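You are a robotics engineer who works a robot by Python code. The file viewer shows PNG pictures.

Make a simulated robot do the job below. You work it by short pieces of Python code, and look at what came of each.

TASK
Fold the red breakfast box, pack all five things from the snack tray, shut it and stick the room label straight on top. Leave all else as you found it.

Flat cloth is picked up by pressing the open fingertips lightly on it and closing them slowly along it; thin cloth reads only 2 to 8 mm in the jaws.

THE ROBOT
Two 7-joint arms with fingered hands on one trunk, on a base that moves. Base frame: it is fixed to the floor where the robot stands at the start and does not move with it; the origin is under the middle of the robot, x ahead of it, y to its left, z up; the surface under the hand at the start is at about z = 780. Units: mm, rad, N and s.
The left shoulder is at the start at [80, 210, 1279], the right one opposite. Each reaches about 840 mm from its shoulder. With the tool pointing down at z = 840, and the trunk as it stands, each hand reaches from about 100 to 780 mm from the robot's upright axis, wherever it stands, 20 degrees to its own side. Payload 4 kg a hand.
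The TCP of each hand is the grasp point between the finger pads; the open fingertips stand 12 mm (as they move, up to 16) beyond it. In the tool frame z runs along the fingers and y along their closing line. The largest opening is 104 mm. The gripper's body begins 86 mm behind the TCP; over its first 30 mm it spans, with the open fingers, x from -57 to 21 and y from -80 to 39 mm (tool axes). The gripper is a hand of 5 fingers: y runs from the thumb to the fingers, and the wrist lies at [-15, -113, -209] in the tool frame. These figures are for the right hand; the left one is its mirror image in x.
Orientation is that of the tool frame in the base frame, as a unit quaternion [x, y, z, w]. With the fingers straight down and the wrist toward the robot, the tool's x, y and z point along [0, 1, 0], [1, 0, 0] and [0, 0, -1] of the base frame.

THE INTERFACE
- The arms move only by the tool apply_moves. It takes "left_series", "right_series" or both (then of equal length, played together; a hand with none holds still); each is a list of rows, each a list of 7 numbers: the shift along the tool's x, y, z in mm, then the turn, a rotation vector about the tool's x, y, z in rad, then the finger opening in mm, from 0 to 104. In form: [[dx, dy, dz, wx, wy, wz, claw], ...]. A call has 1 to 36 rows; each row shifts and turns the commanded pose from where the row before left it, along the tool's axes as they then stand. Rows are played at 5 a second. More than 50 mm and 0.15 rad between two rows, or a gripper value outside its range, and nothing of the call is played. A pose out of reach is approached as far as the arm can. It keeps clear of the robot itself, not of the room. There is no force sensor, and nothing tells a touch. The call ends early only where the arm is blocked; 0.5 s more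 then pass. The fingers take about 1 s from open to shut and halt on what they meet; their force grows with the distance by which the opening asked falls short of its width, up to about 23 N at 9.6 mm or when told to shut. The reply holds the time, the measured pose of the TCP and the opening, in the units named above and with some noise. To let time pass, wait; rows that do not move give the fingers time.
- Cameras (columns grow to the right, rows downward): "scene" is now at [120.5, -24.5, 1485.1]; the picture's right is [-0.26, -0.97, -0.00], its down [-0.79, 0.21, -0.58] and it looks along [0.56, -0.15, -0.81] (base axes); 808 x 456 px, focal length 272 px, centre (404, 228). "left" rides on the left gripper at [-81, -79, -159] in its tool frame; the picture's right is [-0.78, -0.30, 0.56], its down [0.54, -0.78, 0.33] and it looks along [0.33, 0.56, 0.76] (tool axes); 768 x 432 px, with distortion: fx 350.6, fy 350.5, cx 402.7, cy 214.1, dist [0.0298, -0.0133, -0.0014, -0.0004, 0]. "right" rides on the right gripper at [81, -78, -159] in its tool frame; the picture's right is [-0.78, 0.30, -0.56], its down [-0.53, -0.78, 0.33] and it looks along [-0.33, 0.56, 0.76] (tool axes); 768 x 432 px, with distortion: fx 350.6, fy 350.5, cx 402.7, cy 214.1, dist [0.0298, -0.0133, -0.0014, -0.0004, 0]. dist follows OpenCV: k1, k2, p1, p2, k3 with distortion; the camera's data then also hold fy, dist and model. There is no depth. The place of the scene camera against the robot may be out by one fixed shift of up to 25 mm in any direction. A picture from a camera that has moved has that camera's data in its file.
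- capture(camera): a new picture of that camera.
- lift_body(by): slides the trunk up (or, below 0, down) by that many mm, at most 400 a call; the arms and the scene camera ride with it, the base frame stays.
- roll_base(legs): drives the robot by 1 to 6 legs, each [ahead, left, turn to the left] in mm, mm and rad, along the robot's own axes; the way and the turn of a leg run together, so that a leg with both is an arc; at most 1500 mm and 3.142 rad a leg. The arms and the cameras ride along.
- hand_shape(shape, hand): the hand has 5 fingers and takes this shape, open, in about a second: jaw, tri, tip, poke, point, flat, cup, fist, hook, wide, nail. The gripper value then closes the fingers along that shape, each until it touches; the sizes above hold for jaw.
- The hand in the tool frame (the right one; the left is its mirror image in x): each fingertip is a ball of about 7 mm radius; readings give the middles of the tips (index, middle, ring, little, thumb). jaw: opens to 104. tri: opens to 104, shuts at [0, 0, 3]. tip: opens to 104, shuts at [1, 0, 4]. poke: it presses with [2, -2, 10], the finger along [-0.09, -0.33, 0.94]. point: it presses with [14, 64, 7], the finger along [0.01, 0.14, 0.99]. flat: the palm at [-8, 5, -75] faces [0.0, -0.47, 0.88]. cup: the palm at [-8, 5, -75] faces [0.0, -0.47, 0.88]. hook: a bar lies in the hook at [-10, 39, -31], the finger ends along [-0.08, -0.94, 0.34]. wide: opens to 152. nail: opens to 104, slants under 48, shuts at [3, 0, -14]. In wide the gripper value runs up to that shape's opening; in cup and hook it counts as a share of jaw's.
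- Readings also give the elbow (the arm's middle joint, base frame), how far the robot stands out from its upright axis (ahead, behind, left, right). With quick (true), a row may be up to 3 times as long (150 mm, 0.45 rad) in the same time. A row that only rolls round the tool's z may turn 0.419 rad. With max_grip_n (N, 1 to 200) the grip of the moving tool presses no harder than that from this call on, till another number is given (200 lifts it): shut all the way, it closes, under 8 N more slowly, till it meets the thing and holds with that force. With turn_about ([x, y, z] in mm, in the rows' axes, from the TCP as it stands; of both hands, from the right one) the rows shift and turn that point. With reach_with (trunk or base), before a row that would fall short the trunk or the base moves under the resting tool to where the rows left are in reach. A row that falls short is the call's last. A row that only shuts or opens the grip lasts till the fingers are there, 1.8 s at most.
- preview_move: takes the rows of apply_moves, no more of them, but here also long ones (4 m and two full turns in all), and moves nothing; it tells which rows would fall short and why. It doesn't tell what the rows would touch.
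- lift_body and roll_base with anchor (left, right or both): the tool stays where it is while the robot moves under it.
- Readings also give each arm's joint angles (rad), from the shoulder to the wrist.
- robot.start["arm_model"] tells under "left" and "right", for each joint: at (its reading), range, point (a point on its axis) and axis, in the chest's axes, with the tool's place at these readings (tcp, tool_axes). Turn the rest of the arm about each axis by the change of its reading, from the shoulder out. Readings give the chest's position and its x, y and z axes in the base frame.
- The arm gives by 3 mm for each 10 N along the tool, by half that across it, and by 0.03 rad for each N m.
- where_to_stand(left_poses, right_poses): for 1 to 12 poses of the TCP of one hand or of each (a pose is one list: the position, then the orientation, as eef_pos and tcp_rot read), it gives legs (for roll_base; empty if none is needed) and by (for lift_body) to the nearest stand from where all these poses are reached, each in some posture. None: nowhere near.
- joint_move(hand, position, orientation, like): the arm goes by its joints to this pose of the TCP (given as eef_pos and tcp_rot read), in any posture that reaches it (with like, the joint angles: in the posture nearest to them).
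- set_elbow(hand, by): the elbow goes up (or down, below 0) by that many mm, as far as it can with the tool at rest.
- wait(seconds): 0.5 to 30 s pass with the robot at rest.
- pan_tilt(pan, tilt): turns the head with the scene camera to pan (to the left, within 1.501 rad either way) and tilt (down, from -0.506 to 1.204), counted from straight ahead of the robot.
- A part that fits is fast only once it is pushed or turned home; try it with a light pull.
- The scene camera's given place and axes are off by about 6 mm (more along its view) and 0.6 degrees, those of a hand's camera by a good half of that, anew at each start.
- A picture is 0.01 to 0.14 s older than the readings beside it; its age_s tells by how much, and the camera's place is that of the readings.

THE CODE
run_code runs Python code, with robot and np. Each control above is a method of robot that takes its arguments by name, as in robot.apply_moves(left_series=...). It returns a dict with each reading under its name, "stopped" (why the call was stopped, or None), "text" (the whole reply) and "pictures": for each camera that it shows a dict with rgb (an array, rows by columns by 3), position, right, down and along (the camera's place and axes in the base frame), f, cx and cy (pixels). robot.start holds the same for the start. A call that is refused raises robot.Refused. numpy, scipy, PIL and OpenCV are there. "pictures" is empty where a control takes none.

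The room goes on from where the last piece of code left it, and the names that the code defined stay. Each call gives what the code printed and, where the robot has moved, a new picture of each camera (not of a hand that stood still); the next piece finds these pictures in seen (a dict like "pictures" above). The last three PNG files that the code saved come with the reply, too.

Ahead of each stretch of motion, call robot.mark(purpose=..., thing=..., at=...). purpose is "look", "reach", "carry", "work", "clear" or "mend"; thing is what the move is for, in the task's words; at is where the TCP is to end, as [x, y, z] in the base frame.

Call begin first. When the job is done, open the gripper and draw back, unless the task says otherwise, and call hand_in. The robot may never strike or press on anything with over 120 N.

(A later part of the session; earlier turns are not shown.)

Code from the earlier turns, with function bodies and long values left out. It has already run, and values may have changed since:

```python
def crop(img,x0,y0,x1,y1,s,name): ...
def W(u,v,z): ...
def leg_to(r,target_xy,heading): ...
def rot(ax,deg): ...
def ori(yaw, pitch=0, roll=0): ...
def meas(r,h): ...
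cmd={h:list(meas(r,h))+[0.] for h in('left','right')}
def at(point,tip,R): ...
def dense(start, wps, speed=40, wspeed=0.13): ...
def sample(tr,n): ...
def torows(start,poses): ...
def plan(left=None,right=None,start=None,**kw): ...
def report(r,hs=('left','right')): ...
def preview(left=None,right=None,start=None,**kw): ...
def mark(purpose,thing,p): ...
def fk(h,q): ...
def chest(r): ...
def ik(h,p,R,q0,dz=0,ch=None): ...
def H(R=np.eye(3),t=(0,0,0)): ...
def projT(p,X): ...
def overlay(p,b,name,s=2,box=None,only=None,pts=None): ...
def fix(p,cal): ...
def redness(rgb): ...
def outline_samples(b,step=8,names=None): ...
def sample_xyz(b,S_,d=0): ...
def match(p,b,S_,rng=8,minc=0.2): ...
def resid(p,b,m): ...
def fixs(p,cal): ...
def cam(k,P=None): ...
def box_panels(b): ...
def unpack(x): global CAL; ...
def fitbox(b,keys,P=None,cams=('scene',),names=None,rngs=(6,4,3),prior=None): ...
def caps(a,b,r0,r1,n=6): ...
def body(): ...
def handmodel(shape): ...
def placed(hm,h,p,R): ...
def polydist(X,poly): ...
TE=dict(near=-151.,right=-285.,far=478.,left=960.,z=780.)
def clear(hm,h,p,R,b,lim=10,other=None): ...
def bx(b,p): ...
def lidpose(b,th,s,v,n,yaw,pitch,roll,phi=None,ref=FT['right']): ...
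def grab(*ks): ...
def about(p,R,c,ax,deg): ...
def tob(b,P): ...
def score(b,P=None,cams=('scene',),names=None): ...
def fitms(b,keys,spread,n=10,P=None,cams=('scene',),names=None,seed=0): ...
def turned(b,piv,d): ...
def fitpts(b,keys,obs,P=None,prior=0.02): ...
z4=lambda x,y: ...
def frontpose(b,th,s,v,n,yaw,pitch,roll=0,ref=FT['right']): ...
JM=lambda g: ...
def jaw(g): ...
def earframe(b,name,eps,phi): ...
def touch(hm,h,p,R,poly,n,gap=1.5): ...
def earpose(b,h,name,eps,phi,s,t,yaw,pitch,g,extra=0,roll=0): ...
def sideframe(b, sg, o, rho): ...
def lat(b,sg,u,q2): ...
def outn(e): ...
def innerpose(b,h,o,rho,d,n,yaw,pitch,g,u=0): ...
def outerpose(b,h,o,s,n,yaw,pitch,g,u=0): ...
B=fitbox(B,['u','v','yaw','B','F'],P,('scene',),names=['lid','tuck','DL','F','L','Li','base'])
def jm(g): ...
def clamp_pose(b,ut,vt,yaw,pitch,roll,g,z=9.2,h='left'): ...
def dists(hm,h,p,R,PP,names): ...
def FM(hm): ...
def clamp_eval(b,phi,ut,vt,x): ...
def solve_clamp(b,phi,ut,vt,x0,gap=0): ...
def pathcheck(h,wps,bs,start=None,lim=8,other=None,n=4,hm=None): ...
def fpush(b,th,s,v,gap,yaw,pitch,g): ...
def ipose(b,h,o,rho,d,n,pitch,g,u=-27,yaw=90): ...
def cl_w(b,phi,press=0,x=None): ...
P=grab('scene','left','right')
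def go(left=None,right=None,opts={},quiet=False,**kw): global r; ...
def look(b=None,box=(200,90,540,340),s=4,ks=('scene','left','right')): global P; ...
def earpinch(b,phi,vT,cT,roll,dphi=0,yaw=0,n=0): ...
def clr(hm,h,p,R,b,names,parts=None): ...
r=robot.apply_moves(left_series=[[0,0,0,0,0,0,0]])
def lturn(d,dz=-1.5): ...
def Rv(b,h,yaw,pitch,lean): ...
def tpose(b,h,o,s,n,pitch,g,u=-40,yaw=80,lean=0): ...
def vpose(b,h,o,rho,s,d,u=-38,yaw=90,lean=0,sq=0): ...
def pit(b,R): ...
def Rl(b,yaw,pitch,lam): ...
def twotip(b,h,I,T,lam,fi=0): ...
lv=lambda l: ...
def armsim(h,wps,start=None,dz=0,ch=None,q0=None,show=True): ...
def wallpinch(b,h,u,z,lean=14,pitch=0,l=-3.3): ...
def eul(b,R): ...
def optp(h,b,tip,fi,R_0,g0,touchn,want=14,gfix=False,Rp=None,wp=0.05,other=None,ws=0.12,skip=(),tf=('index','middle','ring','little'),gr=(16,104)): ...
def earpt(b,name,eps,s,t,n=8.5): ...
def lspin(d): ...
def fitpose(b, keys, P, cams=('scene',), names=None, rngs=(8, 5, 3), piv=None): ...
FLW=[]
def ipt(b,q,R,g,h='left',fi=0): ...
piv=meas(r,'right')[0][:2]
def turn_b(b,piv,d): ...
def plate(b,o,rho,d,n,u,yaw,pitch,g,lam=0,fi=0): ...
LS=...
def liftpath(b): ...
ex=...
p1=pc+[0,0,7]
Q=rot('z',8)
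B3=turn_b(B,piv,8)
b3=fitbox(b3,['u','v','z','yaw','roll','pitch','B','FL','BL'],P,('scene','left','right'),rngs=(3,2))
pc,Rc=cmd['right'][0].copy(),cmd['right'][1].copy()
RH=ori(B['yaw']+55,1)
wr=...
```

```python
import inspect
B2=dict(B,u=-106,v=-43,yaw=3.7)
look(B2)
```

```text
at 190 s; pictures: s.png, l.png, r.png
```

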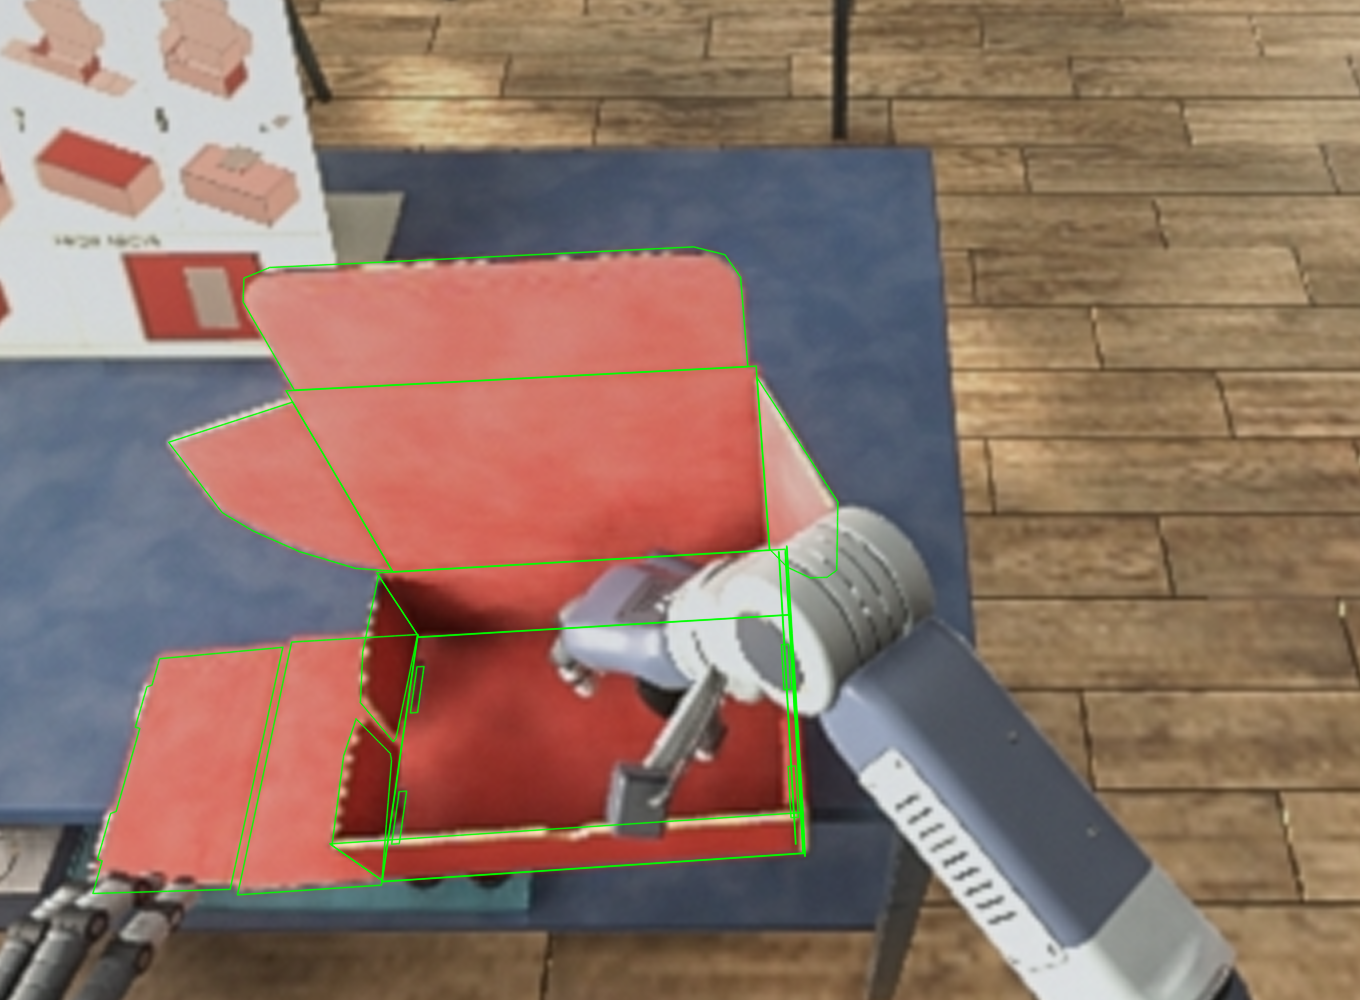

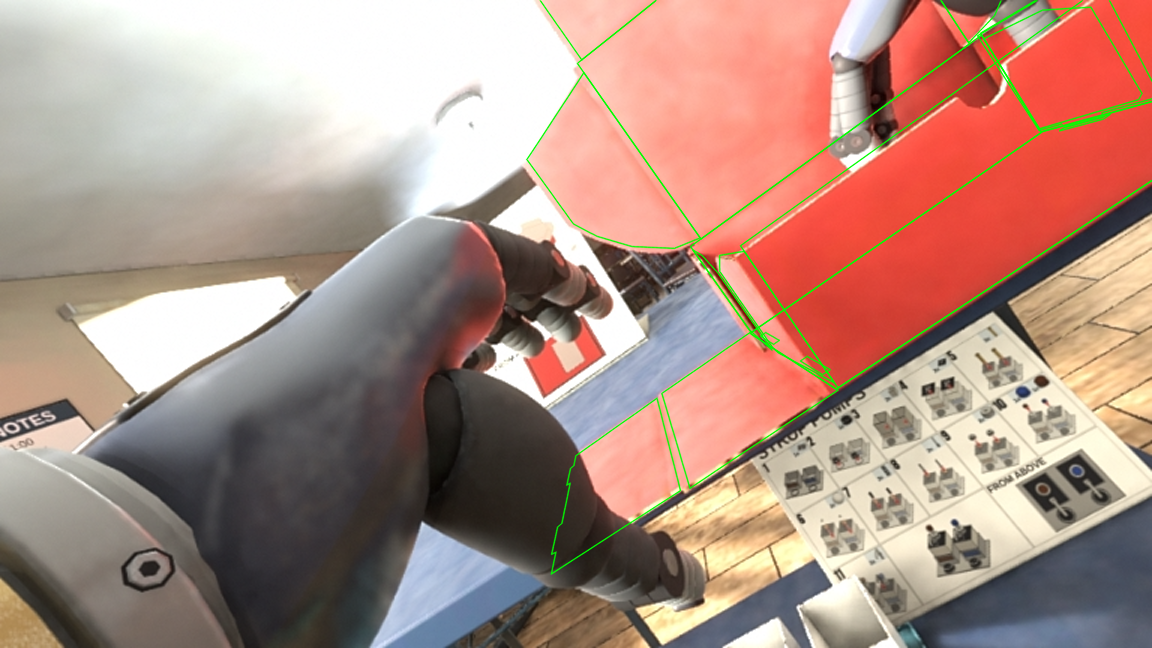

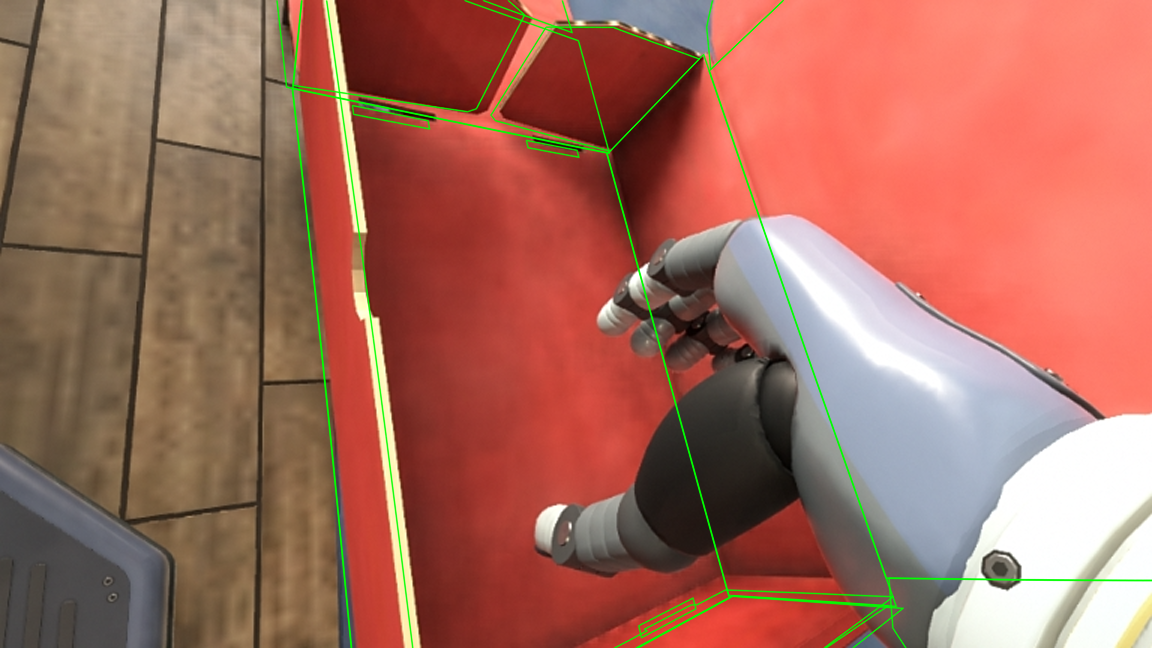

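```python
B=fitbox(B2,['u','v','yaw','B','lid'],P,('scene','left','right'))
for w in liftpath(B): print(w[0].round(),eul(B,w[1]) if 0 else '',w[2])
print(chest(r), r['robot x, y, heading'])
print(TE)
```

```text
{'u': -105.0, 'v': -40.6, 'yaw': 3.3, 'B': 90.6, 'lid': -2.9} [(370, np.float64(0.65)), (163, np.float64(3.15)), (66, np.float64(1.06))]
[-230.  222.  699.]  104
[-185.  225.  703.]  104
[-185.  225.  714.]  104
[-186.  227.  751.]  104
[-184.  218.  793.]  104
[-181.  196.  831.]  104
[-175.  166.  862.]  104
[-167.  133.  876.]  104
[-156.  103.  880.]  104
[-142.   77.  876.]  90
[-130.   62.  864.]  72
(array([-500.28049981, -184.18317379, 1228.4       ]), array([[ 9.99997265e-01, -3.27412333e-03,  9.58155977e-04],
       [ 3.27412333e-03,  9.99997265e-01,  8.78599524e-04],
       [-1.00000000e-03, -9.00000000e-04,  1.00000000e+00]])) [-48.7, -623.3, -0.348]
{'near': -151.0, 'right': -285.0, 'far': 478.0, 'left': 960.0, 'z': 780.0}
at 190 s; pictures: none, as the robot has not moved
```

```python
CH=(np.array([-560,70,1128.4]),np.eye(3))
RH=ori(B['yaw']+55,1)
def simpath(h,wps,bs,q0,ch=None,other=None,lim=6,hm=None):
    q=np.array(q0)
    for k,(w,b) in enumerate(zip(wps,bs)):
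        p,R,g=w[:3];q,e,el=ik(h,p,R,q,ch=ch)
        print(k,p.round(),eul(B,R),round(g),clear(hm or jm(g),h,p,R,b,lim,other),'ik %.1f'%e,q.round(2),el.round())
    return q
hold=bx(B,(-8,-35,5))
print('right hold');qr=simpath('right',[(hold+[0,0,4],RH,70)],[B],r['right_joint angles'],CH)
OTH=placed(jm(70),'right',hold+[0,0,4],RH)
wps=liftpath(B);bs=[dict(B,L=s[0],Li=s[1]) for s in LS]
VS=[(89,95,52,54),(88,115,50,53),(89,135,49,51),(90,155,47,48),(90,170,46,44)]
for o,rho,s,d in VS:
    wps.append(vpose(B,'left',o,rho,s,d,u=-5,yaw=88,lean=18));bs.append(dict(B,L=o,Li=rho))
simpath('left',wps,bs,r['left_joint angles'],CH,OTH)
```

```text
right hold
0 [-111.  -76.  790.] [55.  1.  0.] 70 ['thumb/base -3', 'thumb/TABLE -0'] ik 0.0 [ 0.    0.31  0.16  1.76  0.57 -1.75 -0.98] [[-482. -139. 1199.]
 [-482. -139. 1129.]
 [-455. -139. 1043.]
 [-410. -137.  837.]
 [-336. -151.  900.]
 [-160. -184.  998.]
 [-137. -147.  942.]]
0 [-230.  222.  699.] [-12.  82.  -0.] 104 [] ik 0.0 [ 0.65 -0.44 -0.12  0.96  2.52 -1.63 -2.85] [[-482.  281. 1198.]
 [-482.  281. 1128.]
 [-513.  258. 1047.]
 [-599.  195.  865.]
 [-541.  226.  792.]
 [-448.  271.  616.]
 [-388.  261.  650.]]
1 [-185.  225.  703.] [-12.  82.  -0.] 104 ['middle/Li 4'] ik 0.0 [ 0.68 -0.36 -0.24  0.95  2.57 -1.52 -2.86] [[-482.  281. 1198.]
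 [-482.  281. 1128.]
 [-507.  261. 1044.]
 [-580.  207.  854.]
 [-514.  234.  787.]
 [-403.  273.  620.]
 [-343.  264.  654.]]
2 [-185.  225.  714.] [-12.  82.  -0.] 104 ['middle/Li -6'] ik 0.0 [ 0.68 -0.39 -0.22  1.02  2.56 -1.49 -2.84] [[-482.  281. 1198.]
 [-482.  281. 1128.]
 [-509.  259. 1045.]
 [-587.  202.  858.]
 [-519.  230.  794.]
 [-403.  273.  631.]
 [-343.  264.  665.]]
3 [-186.  227.  751.] [-16.  81.  -0.] 104 ['index/Li -4'] ik 0.0 [ 0.61 -0.46 -0.14  1.25  2.48 -1.4  -2.69] [[-482.  281. 1198.]
 [-482.  281. 1128.]
 [-515.  258. 1048.]
 [-608.  196.  869.]
 [-533.  231.  815.]
 [-401.  291.  672.]
 [-341.  277.  705.]]
4 [-184.  218.  793.] [-23.  79.  -0.] 104 ['index/Li -1'] ik 0.0 [ 0.53 -0.51 -0.07  1.47  2.38 -1.3  -2.5 ] [[-482.  281. 1198.]
 [-482.  281. 1128.]
 [-520.  258. 1050.]
 [-625.  199.  877.]
 [-544.  238.  838.]
 [-392.  309.  721.]
 [-333.  288.  752.]]
5 [-181.  196.  831.] [-33.  75.   0.] 104 ['index/Li 1'] ik 0.0 [ 0.42 -0.52 -0.02  1.68  2.22 -1.2  -2.24] [[-482.  281. 1198.]
 [-482.  281. 1128.]
 [-523.  263. 1051.]
 [-635.  213.  878.]
 [-546.  251.  858.]
 [-374.  324.  776.]
 [-318.  292.  802.]]
6 [-175.  166.  862.] [-46.  69.   0.] 104 ['index/Li 1'] ik 0.0 [ 0.3  -0.44  0.04  1.82  1.98 -1.17 -1.9 ] [[-482.  281. 1198.]
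 [-482.  281. 1128.]
 [-519.  269. 1047.]
 [-620.  237.  865.]
 [-528.  269.  867.]
 [-339.  337.  831.]
 [-289.  291.  850.]]
7 [-167.  133.  876.] [-58.  64.  -0.] 104 ['index/Li 1'] ik 0.0 [ 0.22 -0.28  0.04  1.85  1.79 -1.23 -1.64] [[-482.  281. 1198.]
 [-482.  281. 1128.]
 [-507.  275. 1042.]
 [-582.  257.  846.]
 [-489.  282.  866.]
 [-292.  335.  866.]
 [-253.  279.  879.]]
8 [-156.  103.  880.] [-68.  60.   0.] 104 ['index/Li 1'] ik 0.0 [ 0.17 -0.11  0.01  1.8   1.67 -1.3  -1.49] [[-482.  281. 1198.]
 [-482.  281. 1128.]
 [-492.  279. 1039.]
 [-535.  271.  833.]
 [-443.  288.  863.]
 [-244.  325.  887.]
 [-214.  262.  895.]]
9 [-142.   77.  876.] [-76.  54.  -0.] 90 ['index/Li 1'] ik 0.0 [ 0.13  0.05 -0.04  1.72  1.55 -1.36 -1.37] [[-482.  281. 1198.]
 [-482.  281. 1128.]
 [-478.  281. 1039.]
 [-487.  281.  828.]
 [-397.  289.  866.]
 [-198.  307.  907.]
 [-177.  240.  908.]]
10 [-130.   62.  864.] [-82.  45.   0.] 72 ['thumb/FL -2', 'thumb/L 0', 'index/Li 1'] ik 0.0 [ 0.1   0.2  -0.09  1.65  1.4  -1.43 -1.27] [[-482.  281. 1198.]
 [-482.  281. 1128.]
 [-465.  283. 1040.]
 [-443.  286.  830.]
 [-356.  287.  876.]
 [-160.  289.  931.]
 [-146.  221.  922.]]
11 [-122.   61.  856.] [-100.   32.   21.] 64 ['thumb/FL -2', 'thumb/BL 2', 'thumb/L 0', 'index/Li 0'] ik 0.0 [ 0.09  0.24 -0.15  1.72  1.22 -1.46 -1.45] [[-482.  281. 1198.]
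 [-482.  281. 1128.]
 [-461.  283. 1041.]
 [-431.  288.  832.]
 [-350.  282.  887.]
 [-162.  270.  965.]
 [-148.  205.  943.]]
12 [-120.   63.  846.] [-96.  22.  20.] 54 ['thumb/FL -1', 'thumb/BL 3', 'thumb/L 0', 'index/Li 0'] ik 0.0 [ 0.06  0.27 -0.19  1.79  1.01 -1.46 -1.31] [[-482.  281. 1198.]
 [-482.  281. 1128.]
 [-459.  282. 1042.]
 [-422.  288.  834.]
 [-347.  275.  896.]
 [-168.  247.  990.]
 [-152.  187.  957.]]
13 [-118.   66.  838.] [-91.  10.  18.] 41 ['thumb/FL -2', 'thumb/BL 2', 'thumb/L 0', 'index/Li 0'] ik 0.0 [ 0.    0.33 -0.26  1.83  0.75 -1.51 -1.13] [[-482.  281. 1198.]
 [-482.  281. 1128.]
 [-453.  281. 1043.]
 [-404.  286.  838.]
 [-338.  263.  907.]
 [-174.  212. 1017.]
 [-155.  162.  973.]]
14 [-117.   71.  831.] [-88.   1.  18.] 27 ['thumb/FL -2', 'thumb/BL 2', 'thumb/L 1', 'index/Li 1'] ik 0.0 [-0.05  0.38 -0.32  1.83  0.56 -1.59 -1.01] [[-482.  281. 1198.]
 [-482.  281. 1128.]
 [-449.  279. 1045.]
 [-387.  282.  843.]
 [-328.  252.  915.]
 [-177.  182. 1034.]
 [-156.  141.  981.]]
15 [-117.   77.  829.] [-87.  -2.  18.] 15 ['thumb/FL -3', 'thumb/BL 2', 'thumb/L 0', 'index/Li 1'] ik 0.0 [-0.05  0.4  -0.34  1.83  0.51 -1.62 -0.99] [[-482.  281. 1198.]
 [-482.  281. 1128.]
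 [-448.  279. 1046.]
 [-383.  282.  845.]
 [-326.  250.  917.]
 [-178.  176. 1037.]
 [-157.  138.  983.]]
at 190 s; pictures: none, as the robot has not moved
```

```python
print(clear(jm(70),'right',cmd['right'][0],cmd['right'][1],B,30))
leg=leg_to(r,W(-560,70,0),-0.348);print(leg)
mark('reach','left side wall of the box',(-230,222,693))
r=robot.roll_base(legs=[leg],anchor='both');print(r['stopped']);report(r)
r=robot.lift_body(by=-100,anchor='right');print(r['stopped']);report(r)
print(chest(r))
look(B,box=(300,40,700,340),s=3)
```

```text
['little/B 13', 'little/lid 12', 'thenar/Ri 30']
[-62.32624099130972, 255.28070965379848, 0.0]
None
t 190.4 stopped None
left tcp [-262.9  152.   847.9] err [ 2.1  2.  -2.1] roterr [-0.2 -0.1  0.3] gap 90.8 q [0.236, -0.749, 0.744, 1.655, 2.169, -1.255, -2.019] elbow [-628.  -37. 1022.]
   tips [[-227.3, 140.2, 883.8], [-224.1, 156.5, 883.7], [-222.7, 173.3, 887.4], [-234.0, 190.1, 893.9], [-295.6, 156.9, 807.7]]
   tool [[-5.7, 51.5, 3.7], [10.9, 51.7, 4.0], [27.7, 53.5, 0.4], [42.3, 49.1, -14.4], [-0.5, -52.0, 2.3]]
right tcp [-103.9  -76.3  825.8] err [0.7 0.4 2.5] roterr [-0.3  0.1 -0.1] gap 70.2 q [-0.538, 0.251, -0.154, 1.595, 0.232, -1.211, -0.304] elbow [-370. -368.  932.]
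   tips [[-86.4, -38.3, 822.3], [-71.3, -47.3, 822.4], [-56.8, -55.4, 825.4], [-44.9, -63.2, 838.8], [-126.9, -112.8, 822.5]]
   tool [[6.0, 41.4, 4.0], [-11.6, 42.1, 3.9], [-28.2, 43.2, 0.9], [-42.4, 43.2, -12.5], [-0.5, -43.1, 2.8]]
None
t 192.6 stopped None
left tcp [-263.3  149.8  748.3] err [   1.7   -0.2 -101.7] roterr [-0.1 -0.1  0.2] gap 90.8 q [0.234, -0.75, 0.744, 1.655, 2.171, -1.255, -2.019] elbow [-630.  -38.  920.]
   tips [[-227.7, 137.9, 784.2], [-224.5, 154.2, 784.1], [-223.1, 171.0, 787.8], [-234.3, 187.8, 794.4], [-295.9, 154.9, 708.1]]
   tool [[-5.7, 51.5, 3.7], [10.9, 51.7, 4.0], [27.7, 53.5, 0.4], [42.3, 49.1, -14.4], [-0.5, -52.0, 2.3]]
right tcp [-103.3  -76.6  825.6] err [1.4 0.1 2.3] roterr [-0.3  0.1 -0.1] gap 70.2 q [-0.543, 0.419, -0.152, 1.763, 0.239, -1.534, -0.22] elbow [-332. -341.  846.]
   tips [[-85.8, -38.6, 822.1], [-70.6, -47.6, 822.2], [-56.1, -55.7, 825.2], [-44.3, -63.5, 838.6], [-126.3, -113.1, 822.3]]
   tool [[6.0, 41.4, 4.0], [-11.6, 42.1, 3.9], [-28.2, 43.2, 0.9], [-42.4, 43.2, -12.5], [-0.5, -43.1, 2.8]]
(array([-500.36943539, -180.70580546, 1128.6       ]), array([[ 9.99997265e-01, -3.27412333e-03,  8.98165120e-04],
       [ 3.27412333e-03,  9.99997265e-01,  7.50532756e-04],
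       [-9.00000000e-04, -7.00000000e-04,  1.00000000e+00]]))
at 193 s; pictures: scene, left, s.png, l.png, r.png
```

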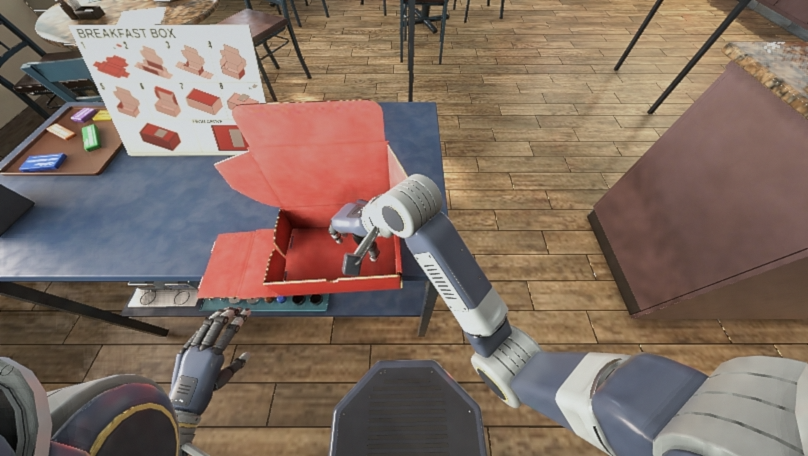

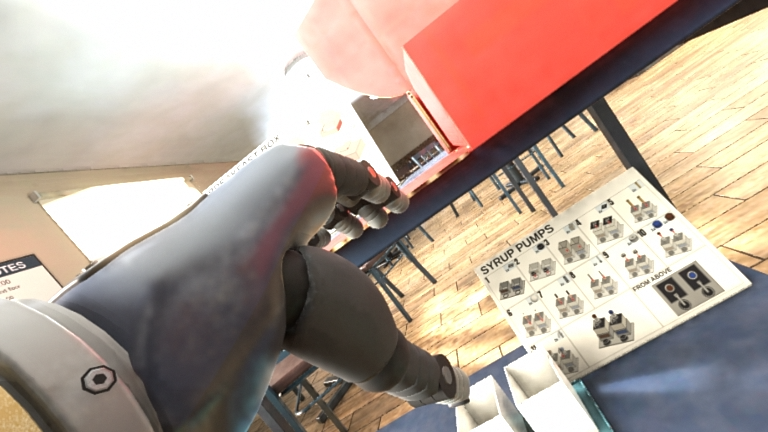

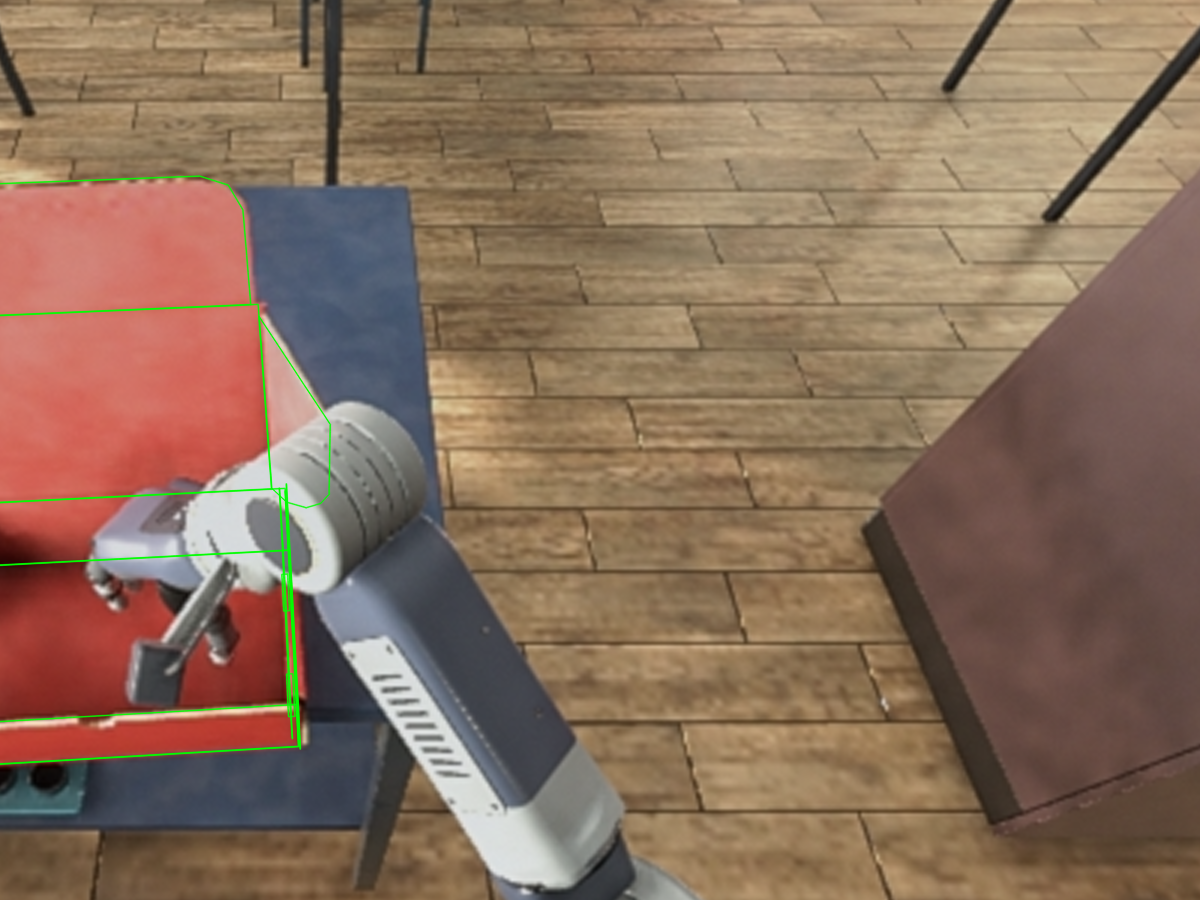

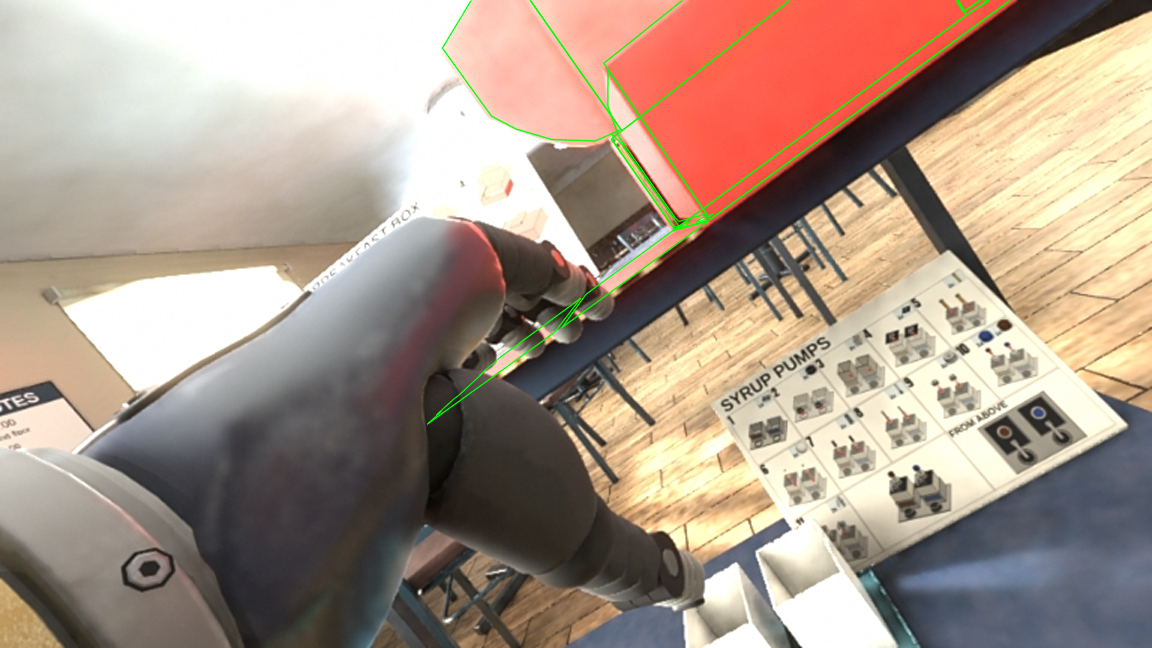

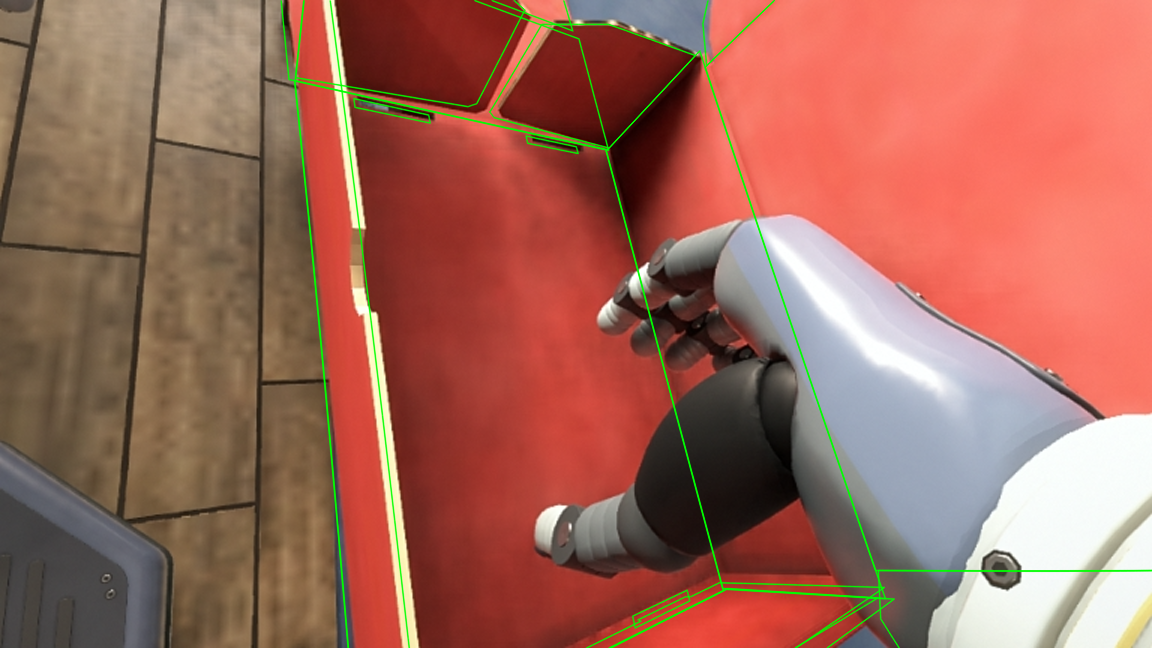

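```python
leg=leg_to(r,W(-560,70,0),-0.348);print(leg)
r=robot.roll_base(legs=[leg],anchor='right');print(r['text'][:700]);report(r)
print(chest(r))
```

```text
[-57.786917746859366, 252.40165308294368, -0.009999999999999953]
time_s: 199.0
left_eef_pos: [318.9, -136.4, 747.1]
left_tcp_rot: [0.792, 0.455, 0.202, 0.354]
left_finger_gap: 90.8
left_shape: jaw
left_fingertips: [[-5.7, 51.5, 3.7], [10.9, 51.7, 4.0], [27.7, 53.5, 0.4], [42.3, 49.1, -14.4], [-0.5, -52.0, 2.3]]
left_joint angles: [0.194, -0.778, 0.738, 1.656, 2.215, -1.222, -2.042]
left_elbow: [-89.9, -172.2, 925.7]
right_eef_pos: [357.5, -658.0, 824.8]
right_tcp_rot: [0.445, 0.896, 0.005, 0.002]
right_finger_gap: 70.2
right_shape: jaw
right_fingertips: [[6.0, 41.4, 4.0], [-11.6, 42.1, 3.9], [-28.2, 43.2, 0.9], [-42.4, 43.2, -12.5], [-0.5, -43.1, 2.8]]
right_joint angles: [0.01, 0.389, 0.136, 1.803, 0.564, -1.84, -0.895]
right_elbow: [71.5, -622.0, 840.6]
t 199.0 stopped None
left tcp [-317.9  397.6  747.1] err [ -52.9  247.6 -102.9] roterr [-0.1 -0.1 -0.4] gap 90.8 q [0.194, -0.778, 0.738, 1.656, 2.215, -1.222, -2.042] elbow [-690.  225.  926.]
   tips [[-282.4, 385.4, 783.0], [-279.1, 401.7, 782.9], [-277.5, 418.5, 786.6], [-288.6, 435.3, 793.2], [-350.5, 403.0, 706.9]]
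   tool [[-5.7, 51.5, 3.7], [10.9, 51.7, 4.0], [27.7, 53.5, 0.4], [42.3, 49.1, -14.4], [-0.5, -52.0, 2.3]]
right tcp [-104.1  -79.7  824.8] err [ 0.6 -2.9  1.5] roterr [-0.3  0.3 -0.1] gap 70.2 q [0.01, 0.389, 0.136, 1.803, 0.564, -1.84, -0.895] elbow [-385. -143.  841.]
   tips [[-86.6, -41.6, 821.2], [-71.5, -50.6, 821.3], [-56.9, -58.7, 824.3], [-45.1, -66.6, 837.7], [-127.1, -116.1, 821.5]]
   tool [[6.0, 41.4, 4.0], [-11.6, 42.1, 3.9], [-28.2, 43.2, 0.9], [-42.4, 43.2, -12.5], [-0.5, -43.1, 2.8]]
(array([-556.62811991,   67.25084481, 1128.        ]), array([[ 1.00001772e+00,  6.18365556e-03,  1.03431694e-03],
       [-6.18365556e-03,  1.00001772e+00,  3.74417505e-04],
       [-1.10000000e-03, -3.00000000e-04,  1.00000000e+00]]))
at 199 s; pictures: scene, left
```

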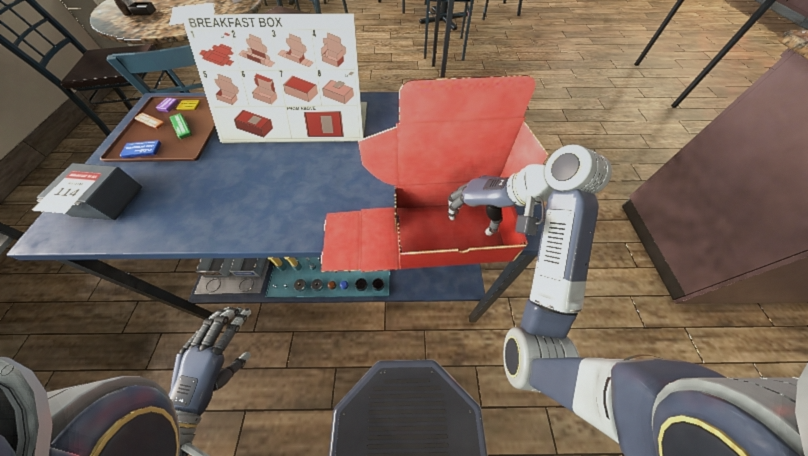

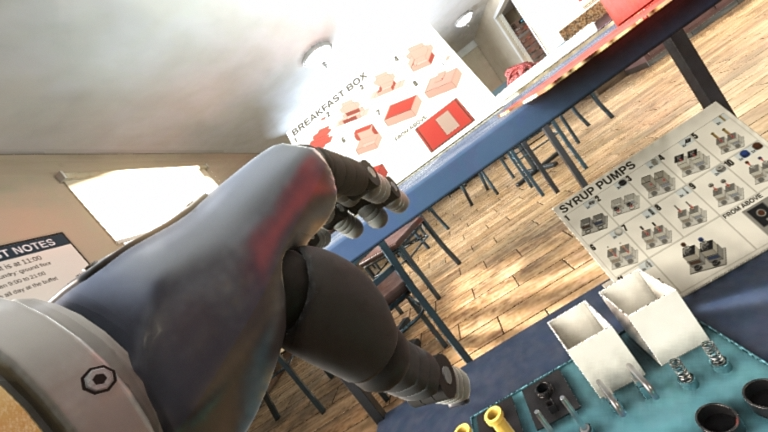

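```python
cmd['left']=list(meas(r,'left'))+[90.];cmd['right']=list(meas(r,'right'))+[70.]
look(B,box=(300,40,640,300),s=4,ks=('scene','right'))
Bn=fitbox(B,['u','v','yaw','B','lid'],P,('scene',))
Bn=fitbox(B,['u','v','yaw','B','lid'],P,('scene','right'))
crop(P['scene']['rgb'],340,130,460,290,7,'c.png')
```

```text
{'u': -103.6, 'v': -42.0, 'yaw': 3.4, 'B': 83.6, 'lid': 7.6} [(388, np.float64(0.67))]
{'u': -103.2, 'v': -43.0, 'yaw': 3.5, 'B': 85.2, 'lid': 5.5} [(383, np.float64(0.77)), (84, np.float64(0.34))]
at 199 s; pictures: s.png, r.png, c.png
```

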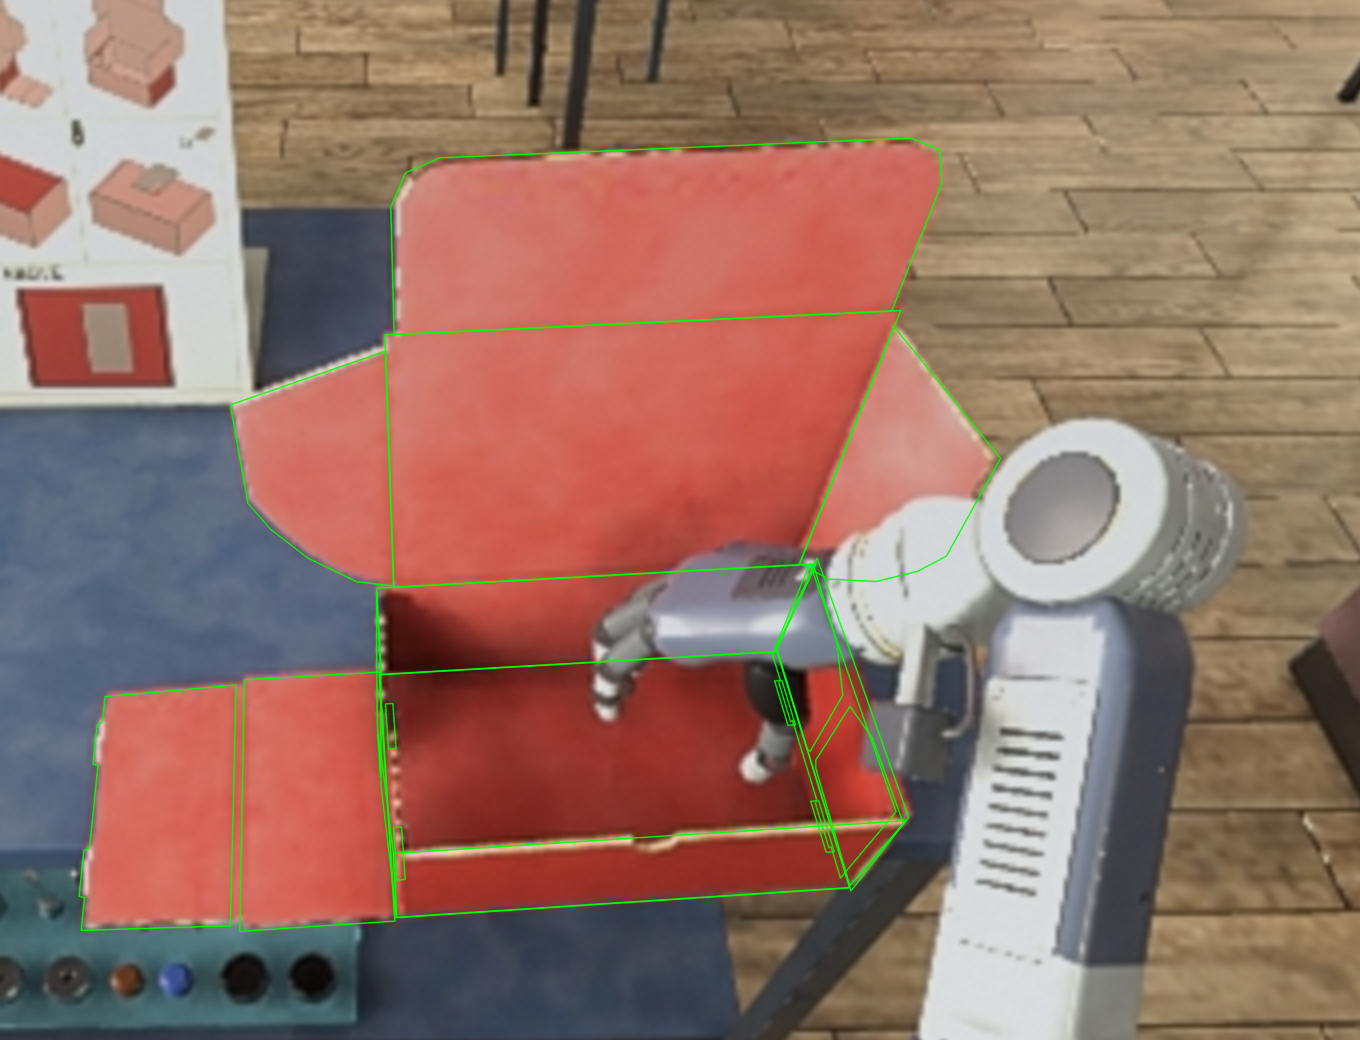

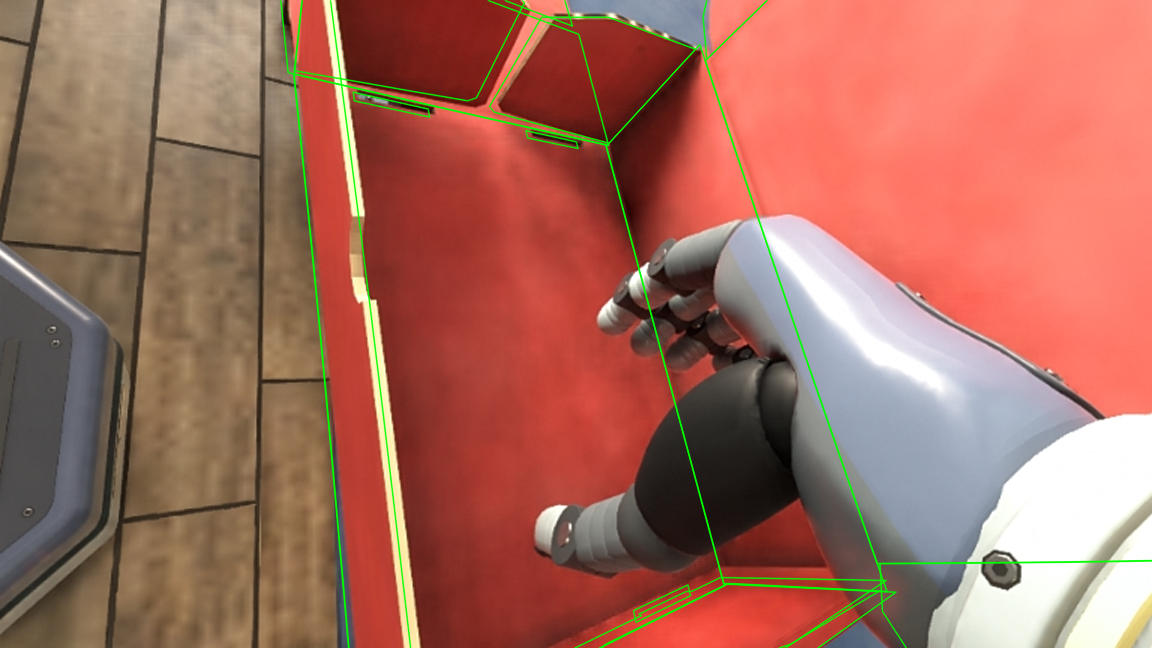

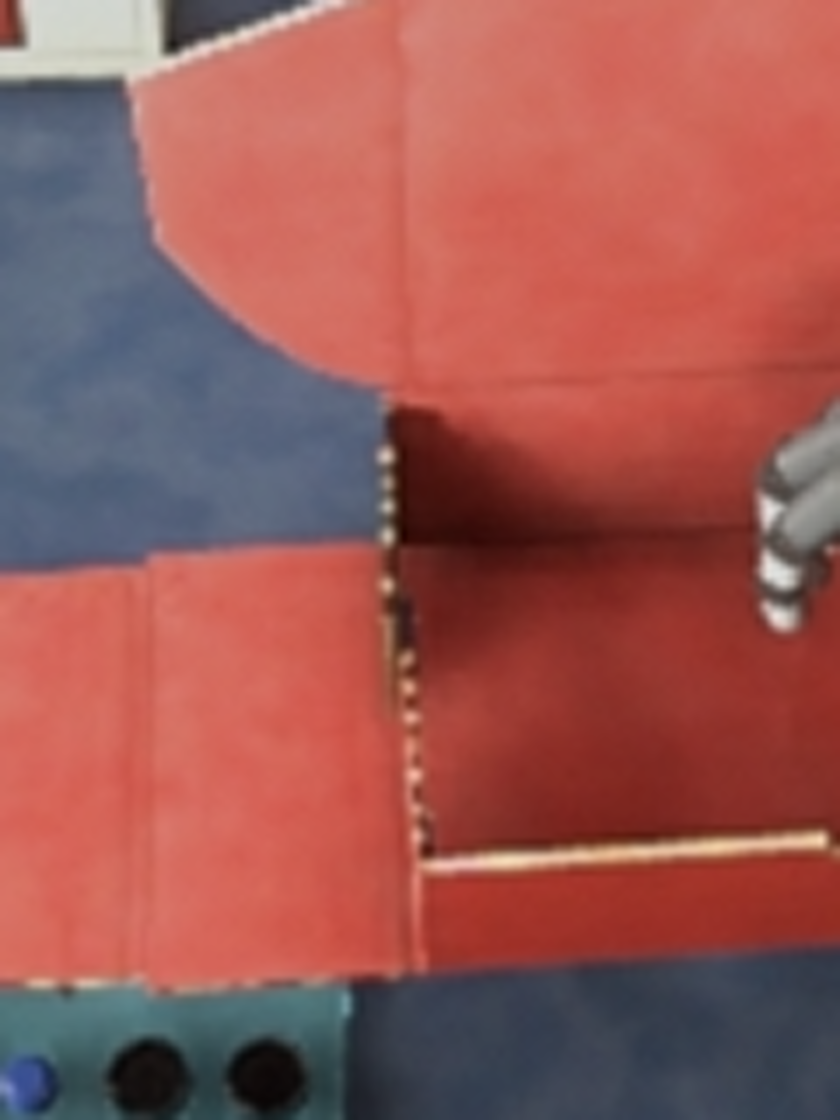

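```python
B=dict(B,u=-104,v=-42.5,yaw=3.4,B=89.5,lid=-0.5)
LS[0]=(0,0,48,34,-105,-16,80);LS[1]=(0,0,48,27,-57,-16,80);LS[2]=(0,0,48,14,-57,-16,80);LS[3]=(15,0,52,12,-57,-18,80)
LP=liftpath(B);bs=[dict(B,L=s[0],Li=s[1]) for s in LS]
pathcheck('left',LP[:7],bs[:7])
RH=ori(B['yaw']+55,1);hold=bx(B,(-4,-33,5))
pathcheck('right',[(hold,RH,70)],[B],lim=14)
print(preview(left=LP[:7]))
```

```text
0 [-236.  221.  690.] 104 [] ik 0.0 [ 0.52 -0.43 -0.02  0.96  2.51 -1.62 -2.81]
1 [-188.  224.  697.] 104 [] ik 0.0 [ 0.54 -0.35 -0.12  0.97  2.55 -1.5  -2.81]
    2 0.25 ['middle/Li 6']
    2 0.5 ['middle/Li 3']
    2 0.75 ['middle/Li 0']
2 [-188.  224.  710.] 104 ['middle/Li -2'] ik 0.0 [ 0.54 -0.39 -0.11  1.05  2.55 -1.47 -2.79]
3 [-188.  226.  748.] 104 ['index/Li -0'] ik 0.0 [ 0.5  -0.46 -0.07  1.26  2.51 -1.38 -2.68]
4 [-183.  216.  793.] 104 ['index/Li -1'] ik 0.0 [ 0.44 -0.52 -0.03  1.48  2.44 -1.27 -2.53]
5 [-180.  194.  831.] 104 ['index/Li 1'] ik 0.0 [ 0.33 -0.53  0.03  1.68  2.28 -1.17 -2.28]
6 [-175.  164.  862.] 104 ['index/Li 1'] ik 0.0 [ 0.2  -0.45  0.11  1.83  2.03 -1.13 -1.93]
    0 0.25 ['little/B 14', 'little/lid 14']
    0 0.5 ['thumb/base 13', 'little/B 14']
    0 0.75 ['thumb/base 3', 'thumb/TABLE 5']
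0 [-106.  -76.  786.] 70 ['thumb/base -7', 'thumb/TABLE -4'] ik 0.0 [ 0.01  0.31  0.13  1.75  0.57 -1.73 -0.98]
16 every row is in reach
left fingertips at the last pose, as now bent (base frame): [[378.0, -428.0, 910.0], [393.0, -420.0, 910.0], [407.0, -409.0, 912.0], [412.0, -389.0, 914.0], [366.0, -391.0, 812.0]]
{'left': [(array([-315.41974059,  351.53089986,  729.92924676]), array([[ 0.18614185,  0.59391537,  0.78269774],
       [ 0.98251763, -0.10991491, -0.15025915],
       [-0.00321107,  0.79698384, -0.60399209]]), np.float64(92.08364381696735)), (array([-308.37784923,  311.58827176,  716.16940104]), array([[ 0.19180363,  0.52660343,  0.82819092],
       [ 0.98142606, -0.09966811, -0.16391814],
       [-0.00377563,  0.84424824, -0.53593904]]), np.float64(94.1672876339347)), (array([-297.52730927,  278.28257116,  705.57077332]), array([[ 0.19748576,  0.45574235,  0.86792758],
       [ 0.98029815, -0.08832308, -0.17667644],
       [-0.0038609 ,  0.88571889, -0.46420593]]), np.float64(96.25093145090207)), (array([-283.59298534,  252.09744188,  697.88367406]), array([[ 0.20314905,  0.38182074,  0.90163373],
       [ 0.97914169, -0.07595803, -0.18844609],
       [-0.0034663 ,  0.92110982, -0.38928741]]), np.float64(98.33457526786943)), (array([-267.29974204,  233.51652776,  692.85841372]), array([[ 0.20875446,  0.30534832,  0.92907695],
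       [ 0.97796464, -0.06265825, -0.19914593],
       [-0.00259454,  0.95017701, -0.31170005]]), np.float64(100.41821908483678)), (array([-249.37244401,  223.02347263,  690.24530278]), array([[ 0.21426334,  0.22685239,  0.950068  ],
       [ 0.97677513, -0.04851542, -0.20870217],
       [-0.00125164,  0.97272002, -0.23197885]]), np.float64(102.50186290180413)), (array([-228.35456988,  220.97960473,  689.92487598]), array([[ 2.18143241e-01,  1.69466167e-01,  9.61090393e-01],
       [ 9.75916762e-01, -3.78801763e-02, -2.14829155e-01],
       [-5.55111512e-17,  9.84807753e-01, -1.73648178e-01]]), np.float64(104.0)), (array([-192.01635179,  223.29549877,  694.14710889]), array([[ 2.18143241e-01,  1.69466167e-01,  9.61090393e-01],
       [ 9.75916762e-01, -3.78801763e-02, -2.14829155e-01],
       [-5.55111512e-17,  9.84807753e-01, -1.73648178e-01]]), np.float64(104.0)), (array([-187.95623698,  223.85894415,  717.2141946 ]), array([[ 2.24709791e-01,  1.69207253e-01,  9.59622017e-01],
       [ 9.74425733e-01, -3.90204458e-02, -2.21295945e-01],
       [-1.11022302e-16,  9.84807753e-01, -1.73648178e-01]]), np.float64(104.0)), (array([-187.79832094,  226.30458895,  747.3813853 ]), array([[ 2.51113155e-01,  1.68084097e-01,  9.53252285e-01],
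       [ 9.67957738e-01, -4.36053417e-02, -2.47298182e-01],
       [ 5.55111512e-17,  9.84807753e-01, -1.73648178e-01]]), np.float64(104.0)), (array([-185.02692264,  221.18235403,  777.98936377]), array([[ 3.05505497e-01,  1.75720550e-01,  9.35835819e-01],
       [ 9.52190296e-01, -5.65606892e-02, -3.00224129e-01],
       [ 1.75969911e-04,  9.82813908e-01, -1.84599004e-01]]), np.float64(104.0)), (array([-182.37225773,  211.97872413,  803.43076397]), array([[ 0.37407002,  0.19155819,  0.90740128],
       [ 0.92739981, -0.07842757, -0.36575772],
       [ 0.00110139,  0.97834277, -0.20698843]]), np.float64(104.0)), (array([-180.89178982,  199.78146255,  823.85438664]), array([[ 0.45707578,  0.2152849 ,  0.86297981],
       [ 0.88942706, -0.11184806, -0.44318114],
       [ 0.00111241,  0.97012495, -0.24260325]]), np.float64(104.0)), (array([-179.10882548,  187.74169813,  839.3804407 ]), array([[ 0.53532541,  0.23568186,  0.8110985 ],
       [ 0.84464356, -0.15163664, -0.51340393],
       [ 0.00199226,  0.95992728, -0.28024211]]), np.float64(104.0)), (array([-177.01389431,  175.83889558,  852.22001315]), array([[ 0.6085403 ,  0.25198756,  0.75244998],
       [ 0.79351789, -0.19663656, -0.57590227],
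       [ 0.00283897,  0.94754226, -0.3196179 ]]), np.float64(104.0)), (array([-174.67648031,  163.79997719,  861.51648336]), array([[ 6.76875970e-01,  2.63793604e-01,  6.87205833e-01],
       [ 7.36097087e-01, -2.42570653e-01, -6.31918156e-01],
       [ 1.66533454e-16,  9.33580426e-01, -3.58367950e-01]]), np.float64(104.0))]}
at 199 s; pictures: scene
```

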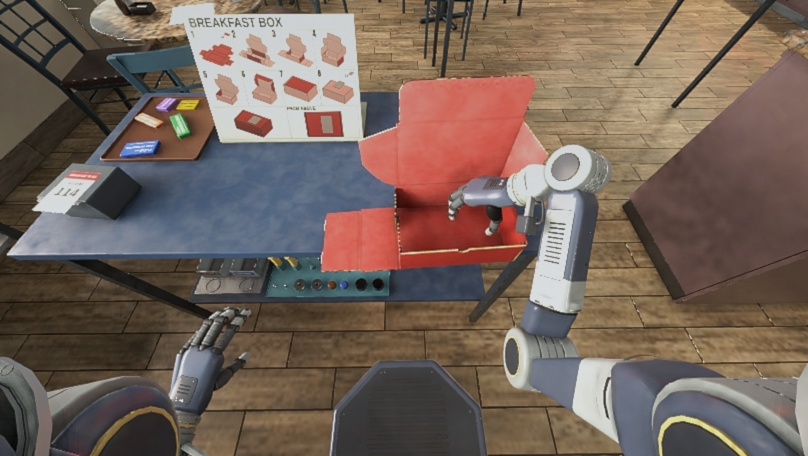

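```python
mark('reach','left side wall of the box',LP[1][0])
go(left=[LP[0],LP[1]+(25,)],right=[(hold+[0,0,12],RH,70,12),(hold,RH,70,4)])
mark('work','left side wall of the box',LP[5][0])
go(left=[LP[2]+(8,),LP[3]+(14,),LP[4]+(20,),LP[5]+(20,)])
look(dict(B,L=50),box=(300,40,640,300),s=4)
```

```text
rows 9
t 201.2 stopped None
left tcp [-188.5  223.2  697.3] err [-0.6 -0.4  0.6] roterr [ 0.3 -0.3 -0.2] gap 100.3 q [0.674, -0.354, -0.15, 0.97, 2.457, -1.539, -2.772] elbow [-579.  204.  854.]
   tips [[-176.9, 213.8, 749.5], [-172.1, 230.0, 754.2], [-173.5, 247.3, 755.4], [-188.0, 266.9, 756.8], [-197.0, 226.1, 638.3]]
   tool [[-6.2, 53.8, 4.3], [10.7, 58.5, 4.6], [27.2, 58.7, -0.7], [43.1, 56.8, -19.1], [0.6, -59.7, 1.2]]
right tcp [-104.5  -75.8  793.8] err [ 1.5 -0.1  7.5] roterr [-0.4  0.  -0.3] gap 71.3 q [0.003, 0.325, 0.129, 1.763, 0.559, -1.752, -0.955] elbow [-401. -140.  838.]
   tips [[-87.7, -37.5, 790.2], [-72.4, -46.2, 790.4], [-57.8, -54.0, 793.5], [-45.8, -61.6, 806.9], [-127.4, -113.9, 790.7]]
   tool [[6.0, 41.4, 4.0], [-11.6, 42.1, 3.9], [-28.2, 43.2, 0.9], [-42.4, 43.2, -12.5], [-0.7, -44.4, 2.6]]
rows 9
t 204.2 stopped None
left tcp [-181.4  195.1  831.4] err [-1.3  1.  -0.1] roterr [-0.2  0.2  0.2] gap 100.4 q [1.154, -0.597, -0.274, 1.691, 1.836, -1.555, -2.066] elbow [-557.  112.  892.]
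   tips [[-168.7, 181.0, 888.4], [-159.5, 195.6, 887.8], [-155.3, 211.8, 888.2], [-163.4, 234.6, 891.0], [-195.6, 201.3, 773.6]]
   tool [[-6.2, 59.7, 2.6], [11.0, 59.4, 3.5], [27.2, 58.7, -0.7], [43.1, 56.8, -19.1], [-1.3, -59.8, 0.2]]
at 204 s; pictures: scene, right, left, s.png, l.png, r.png
```

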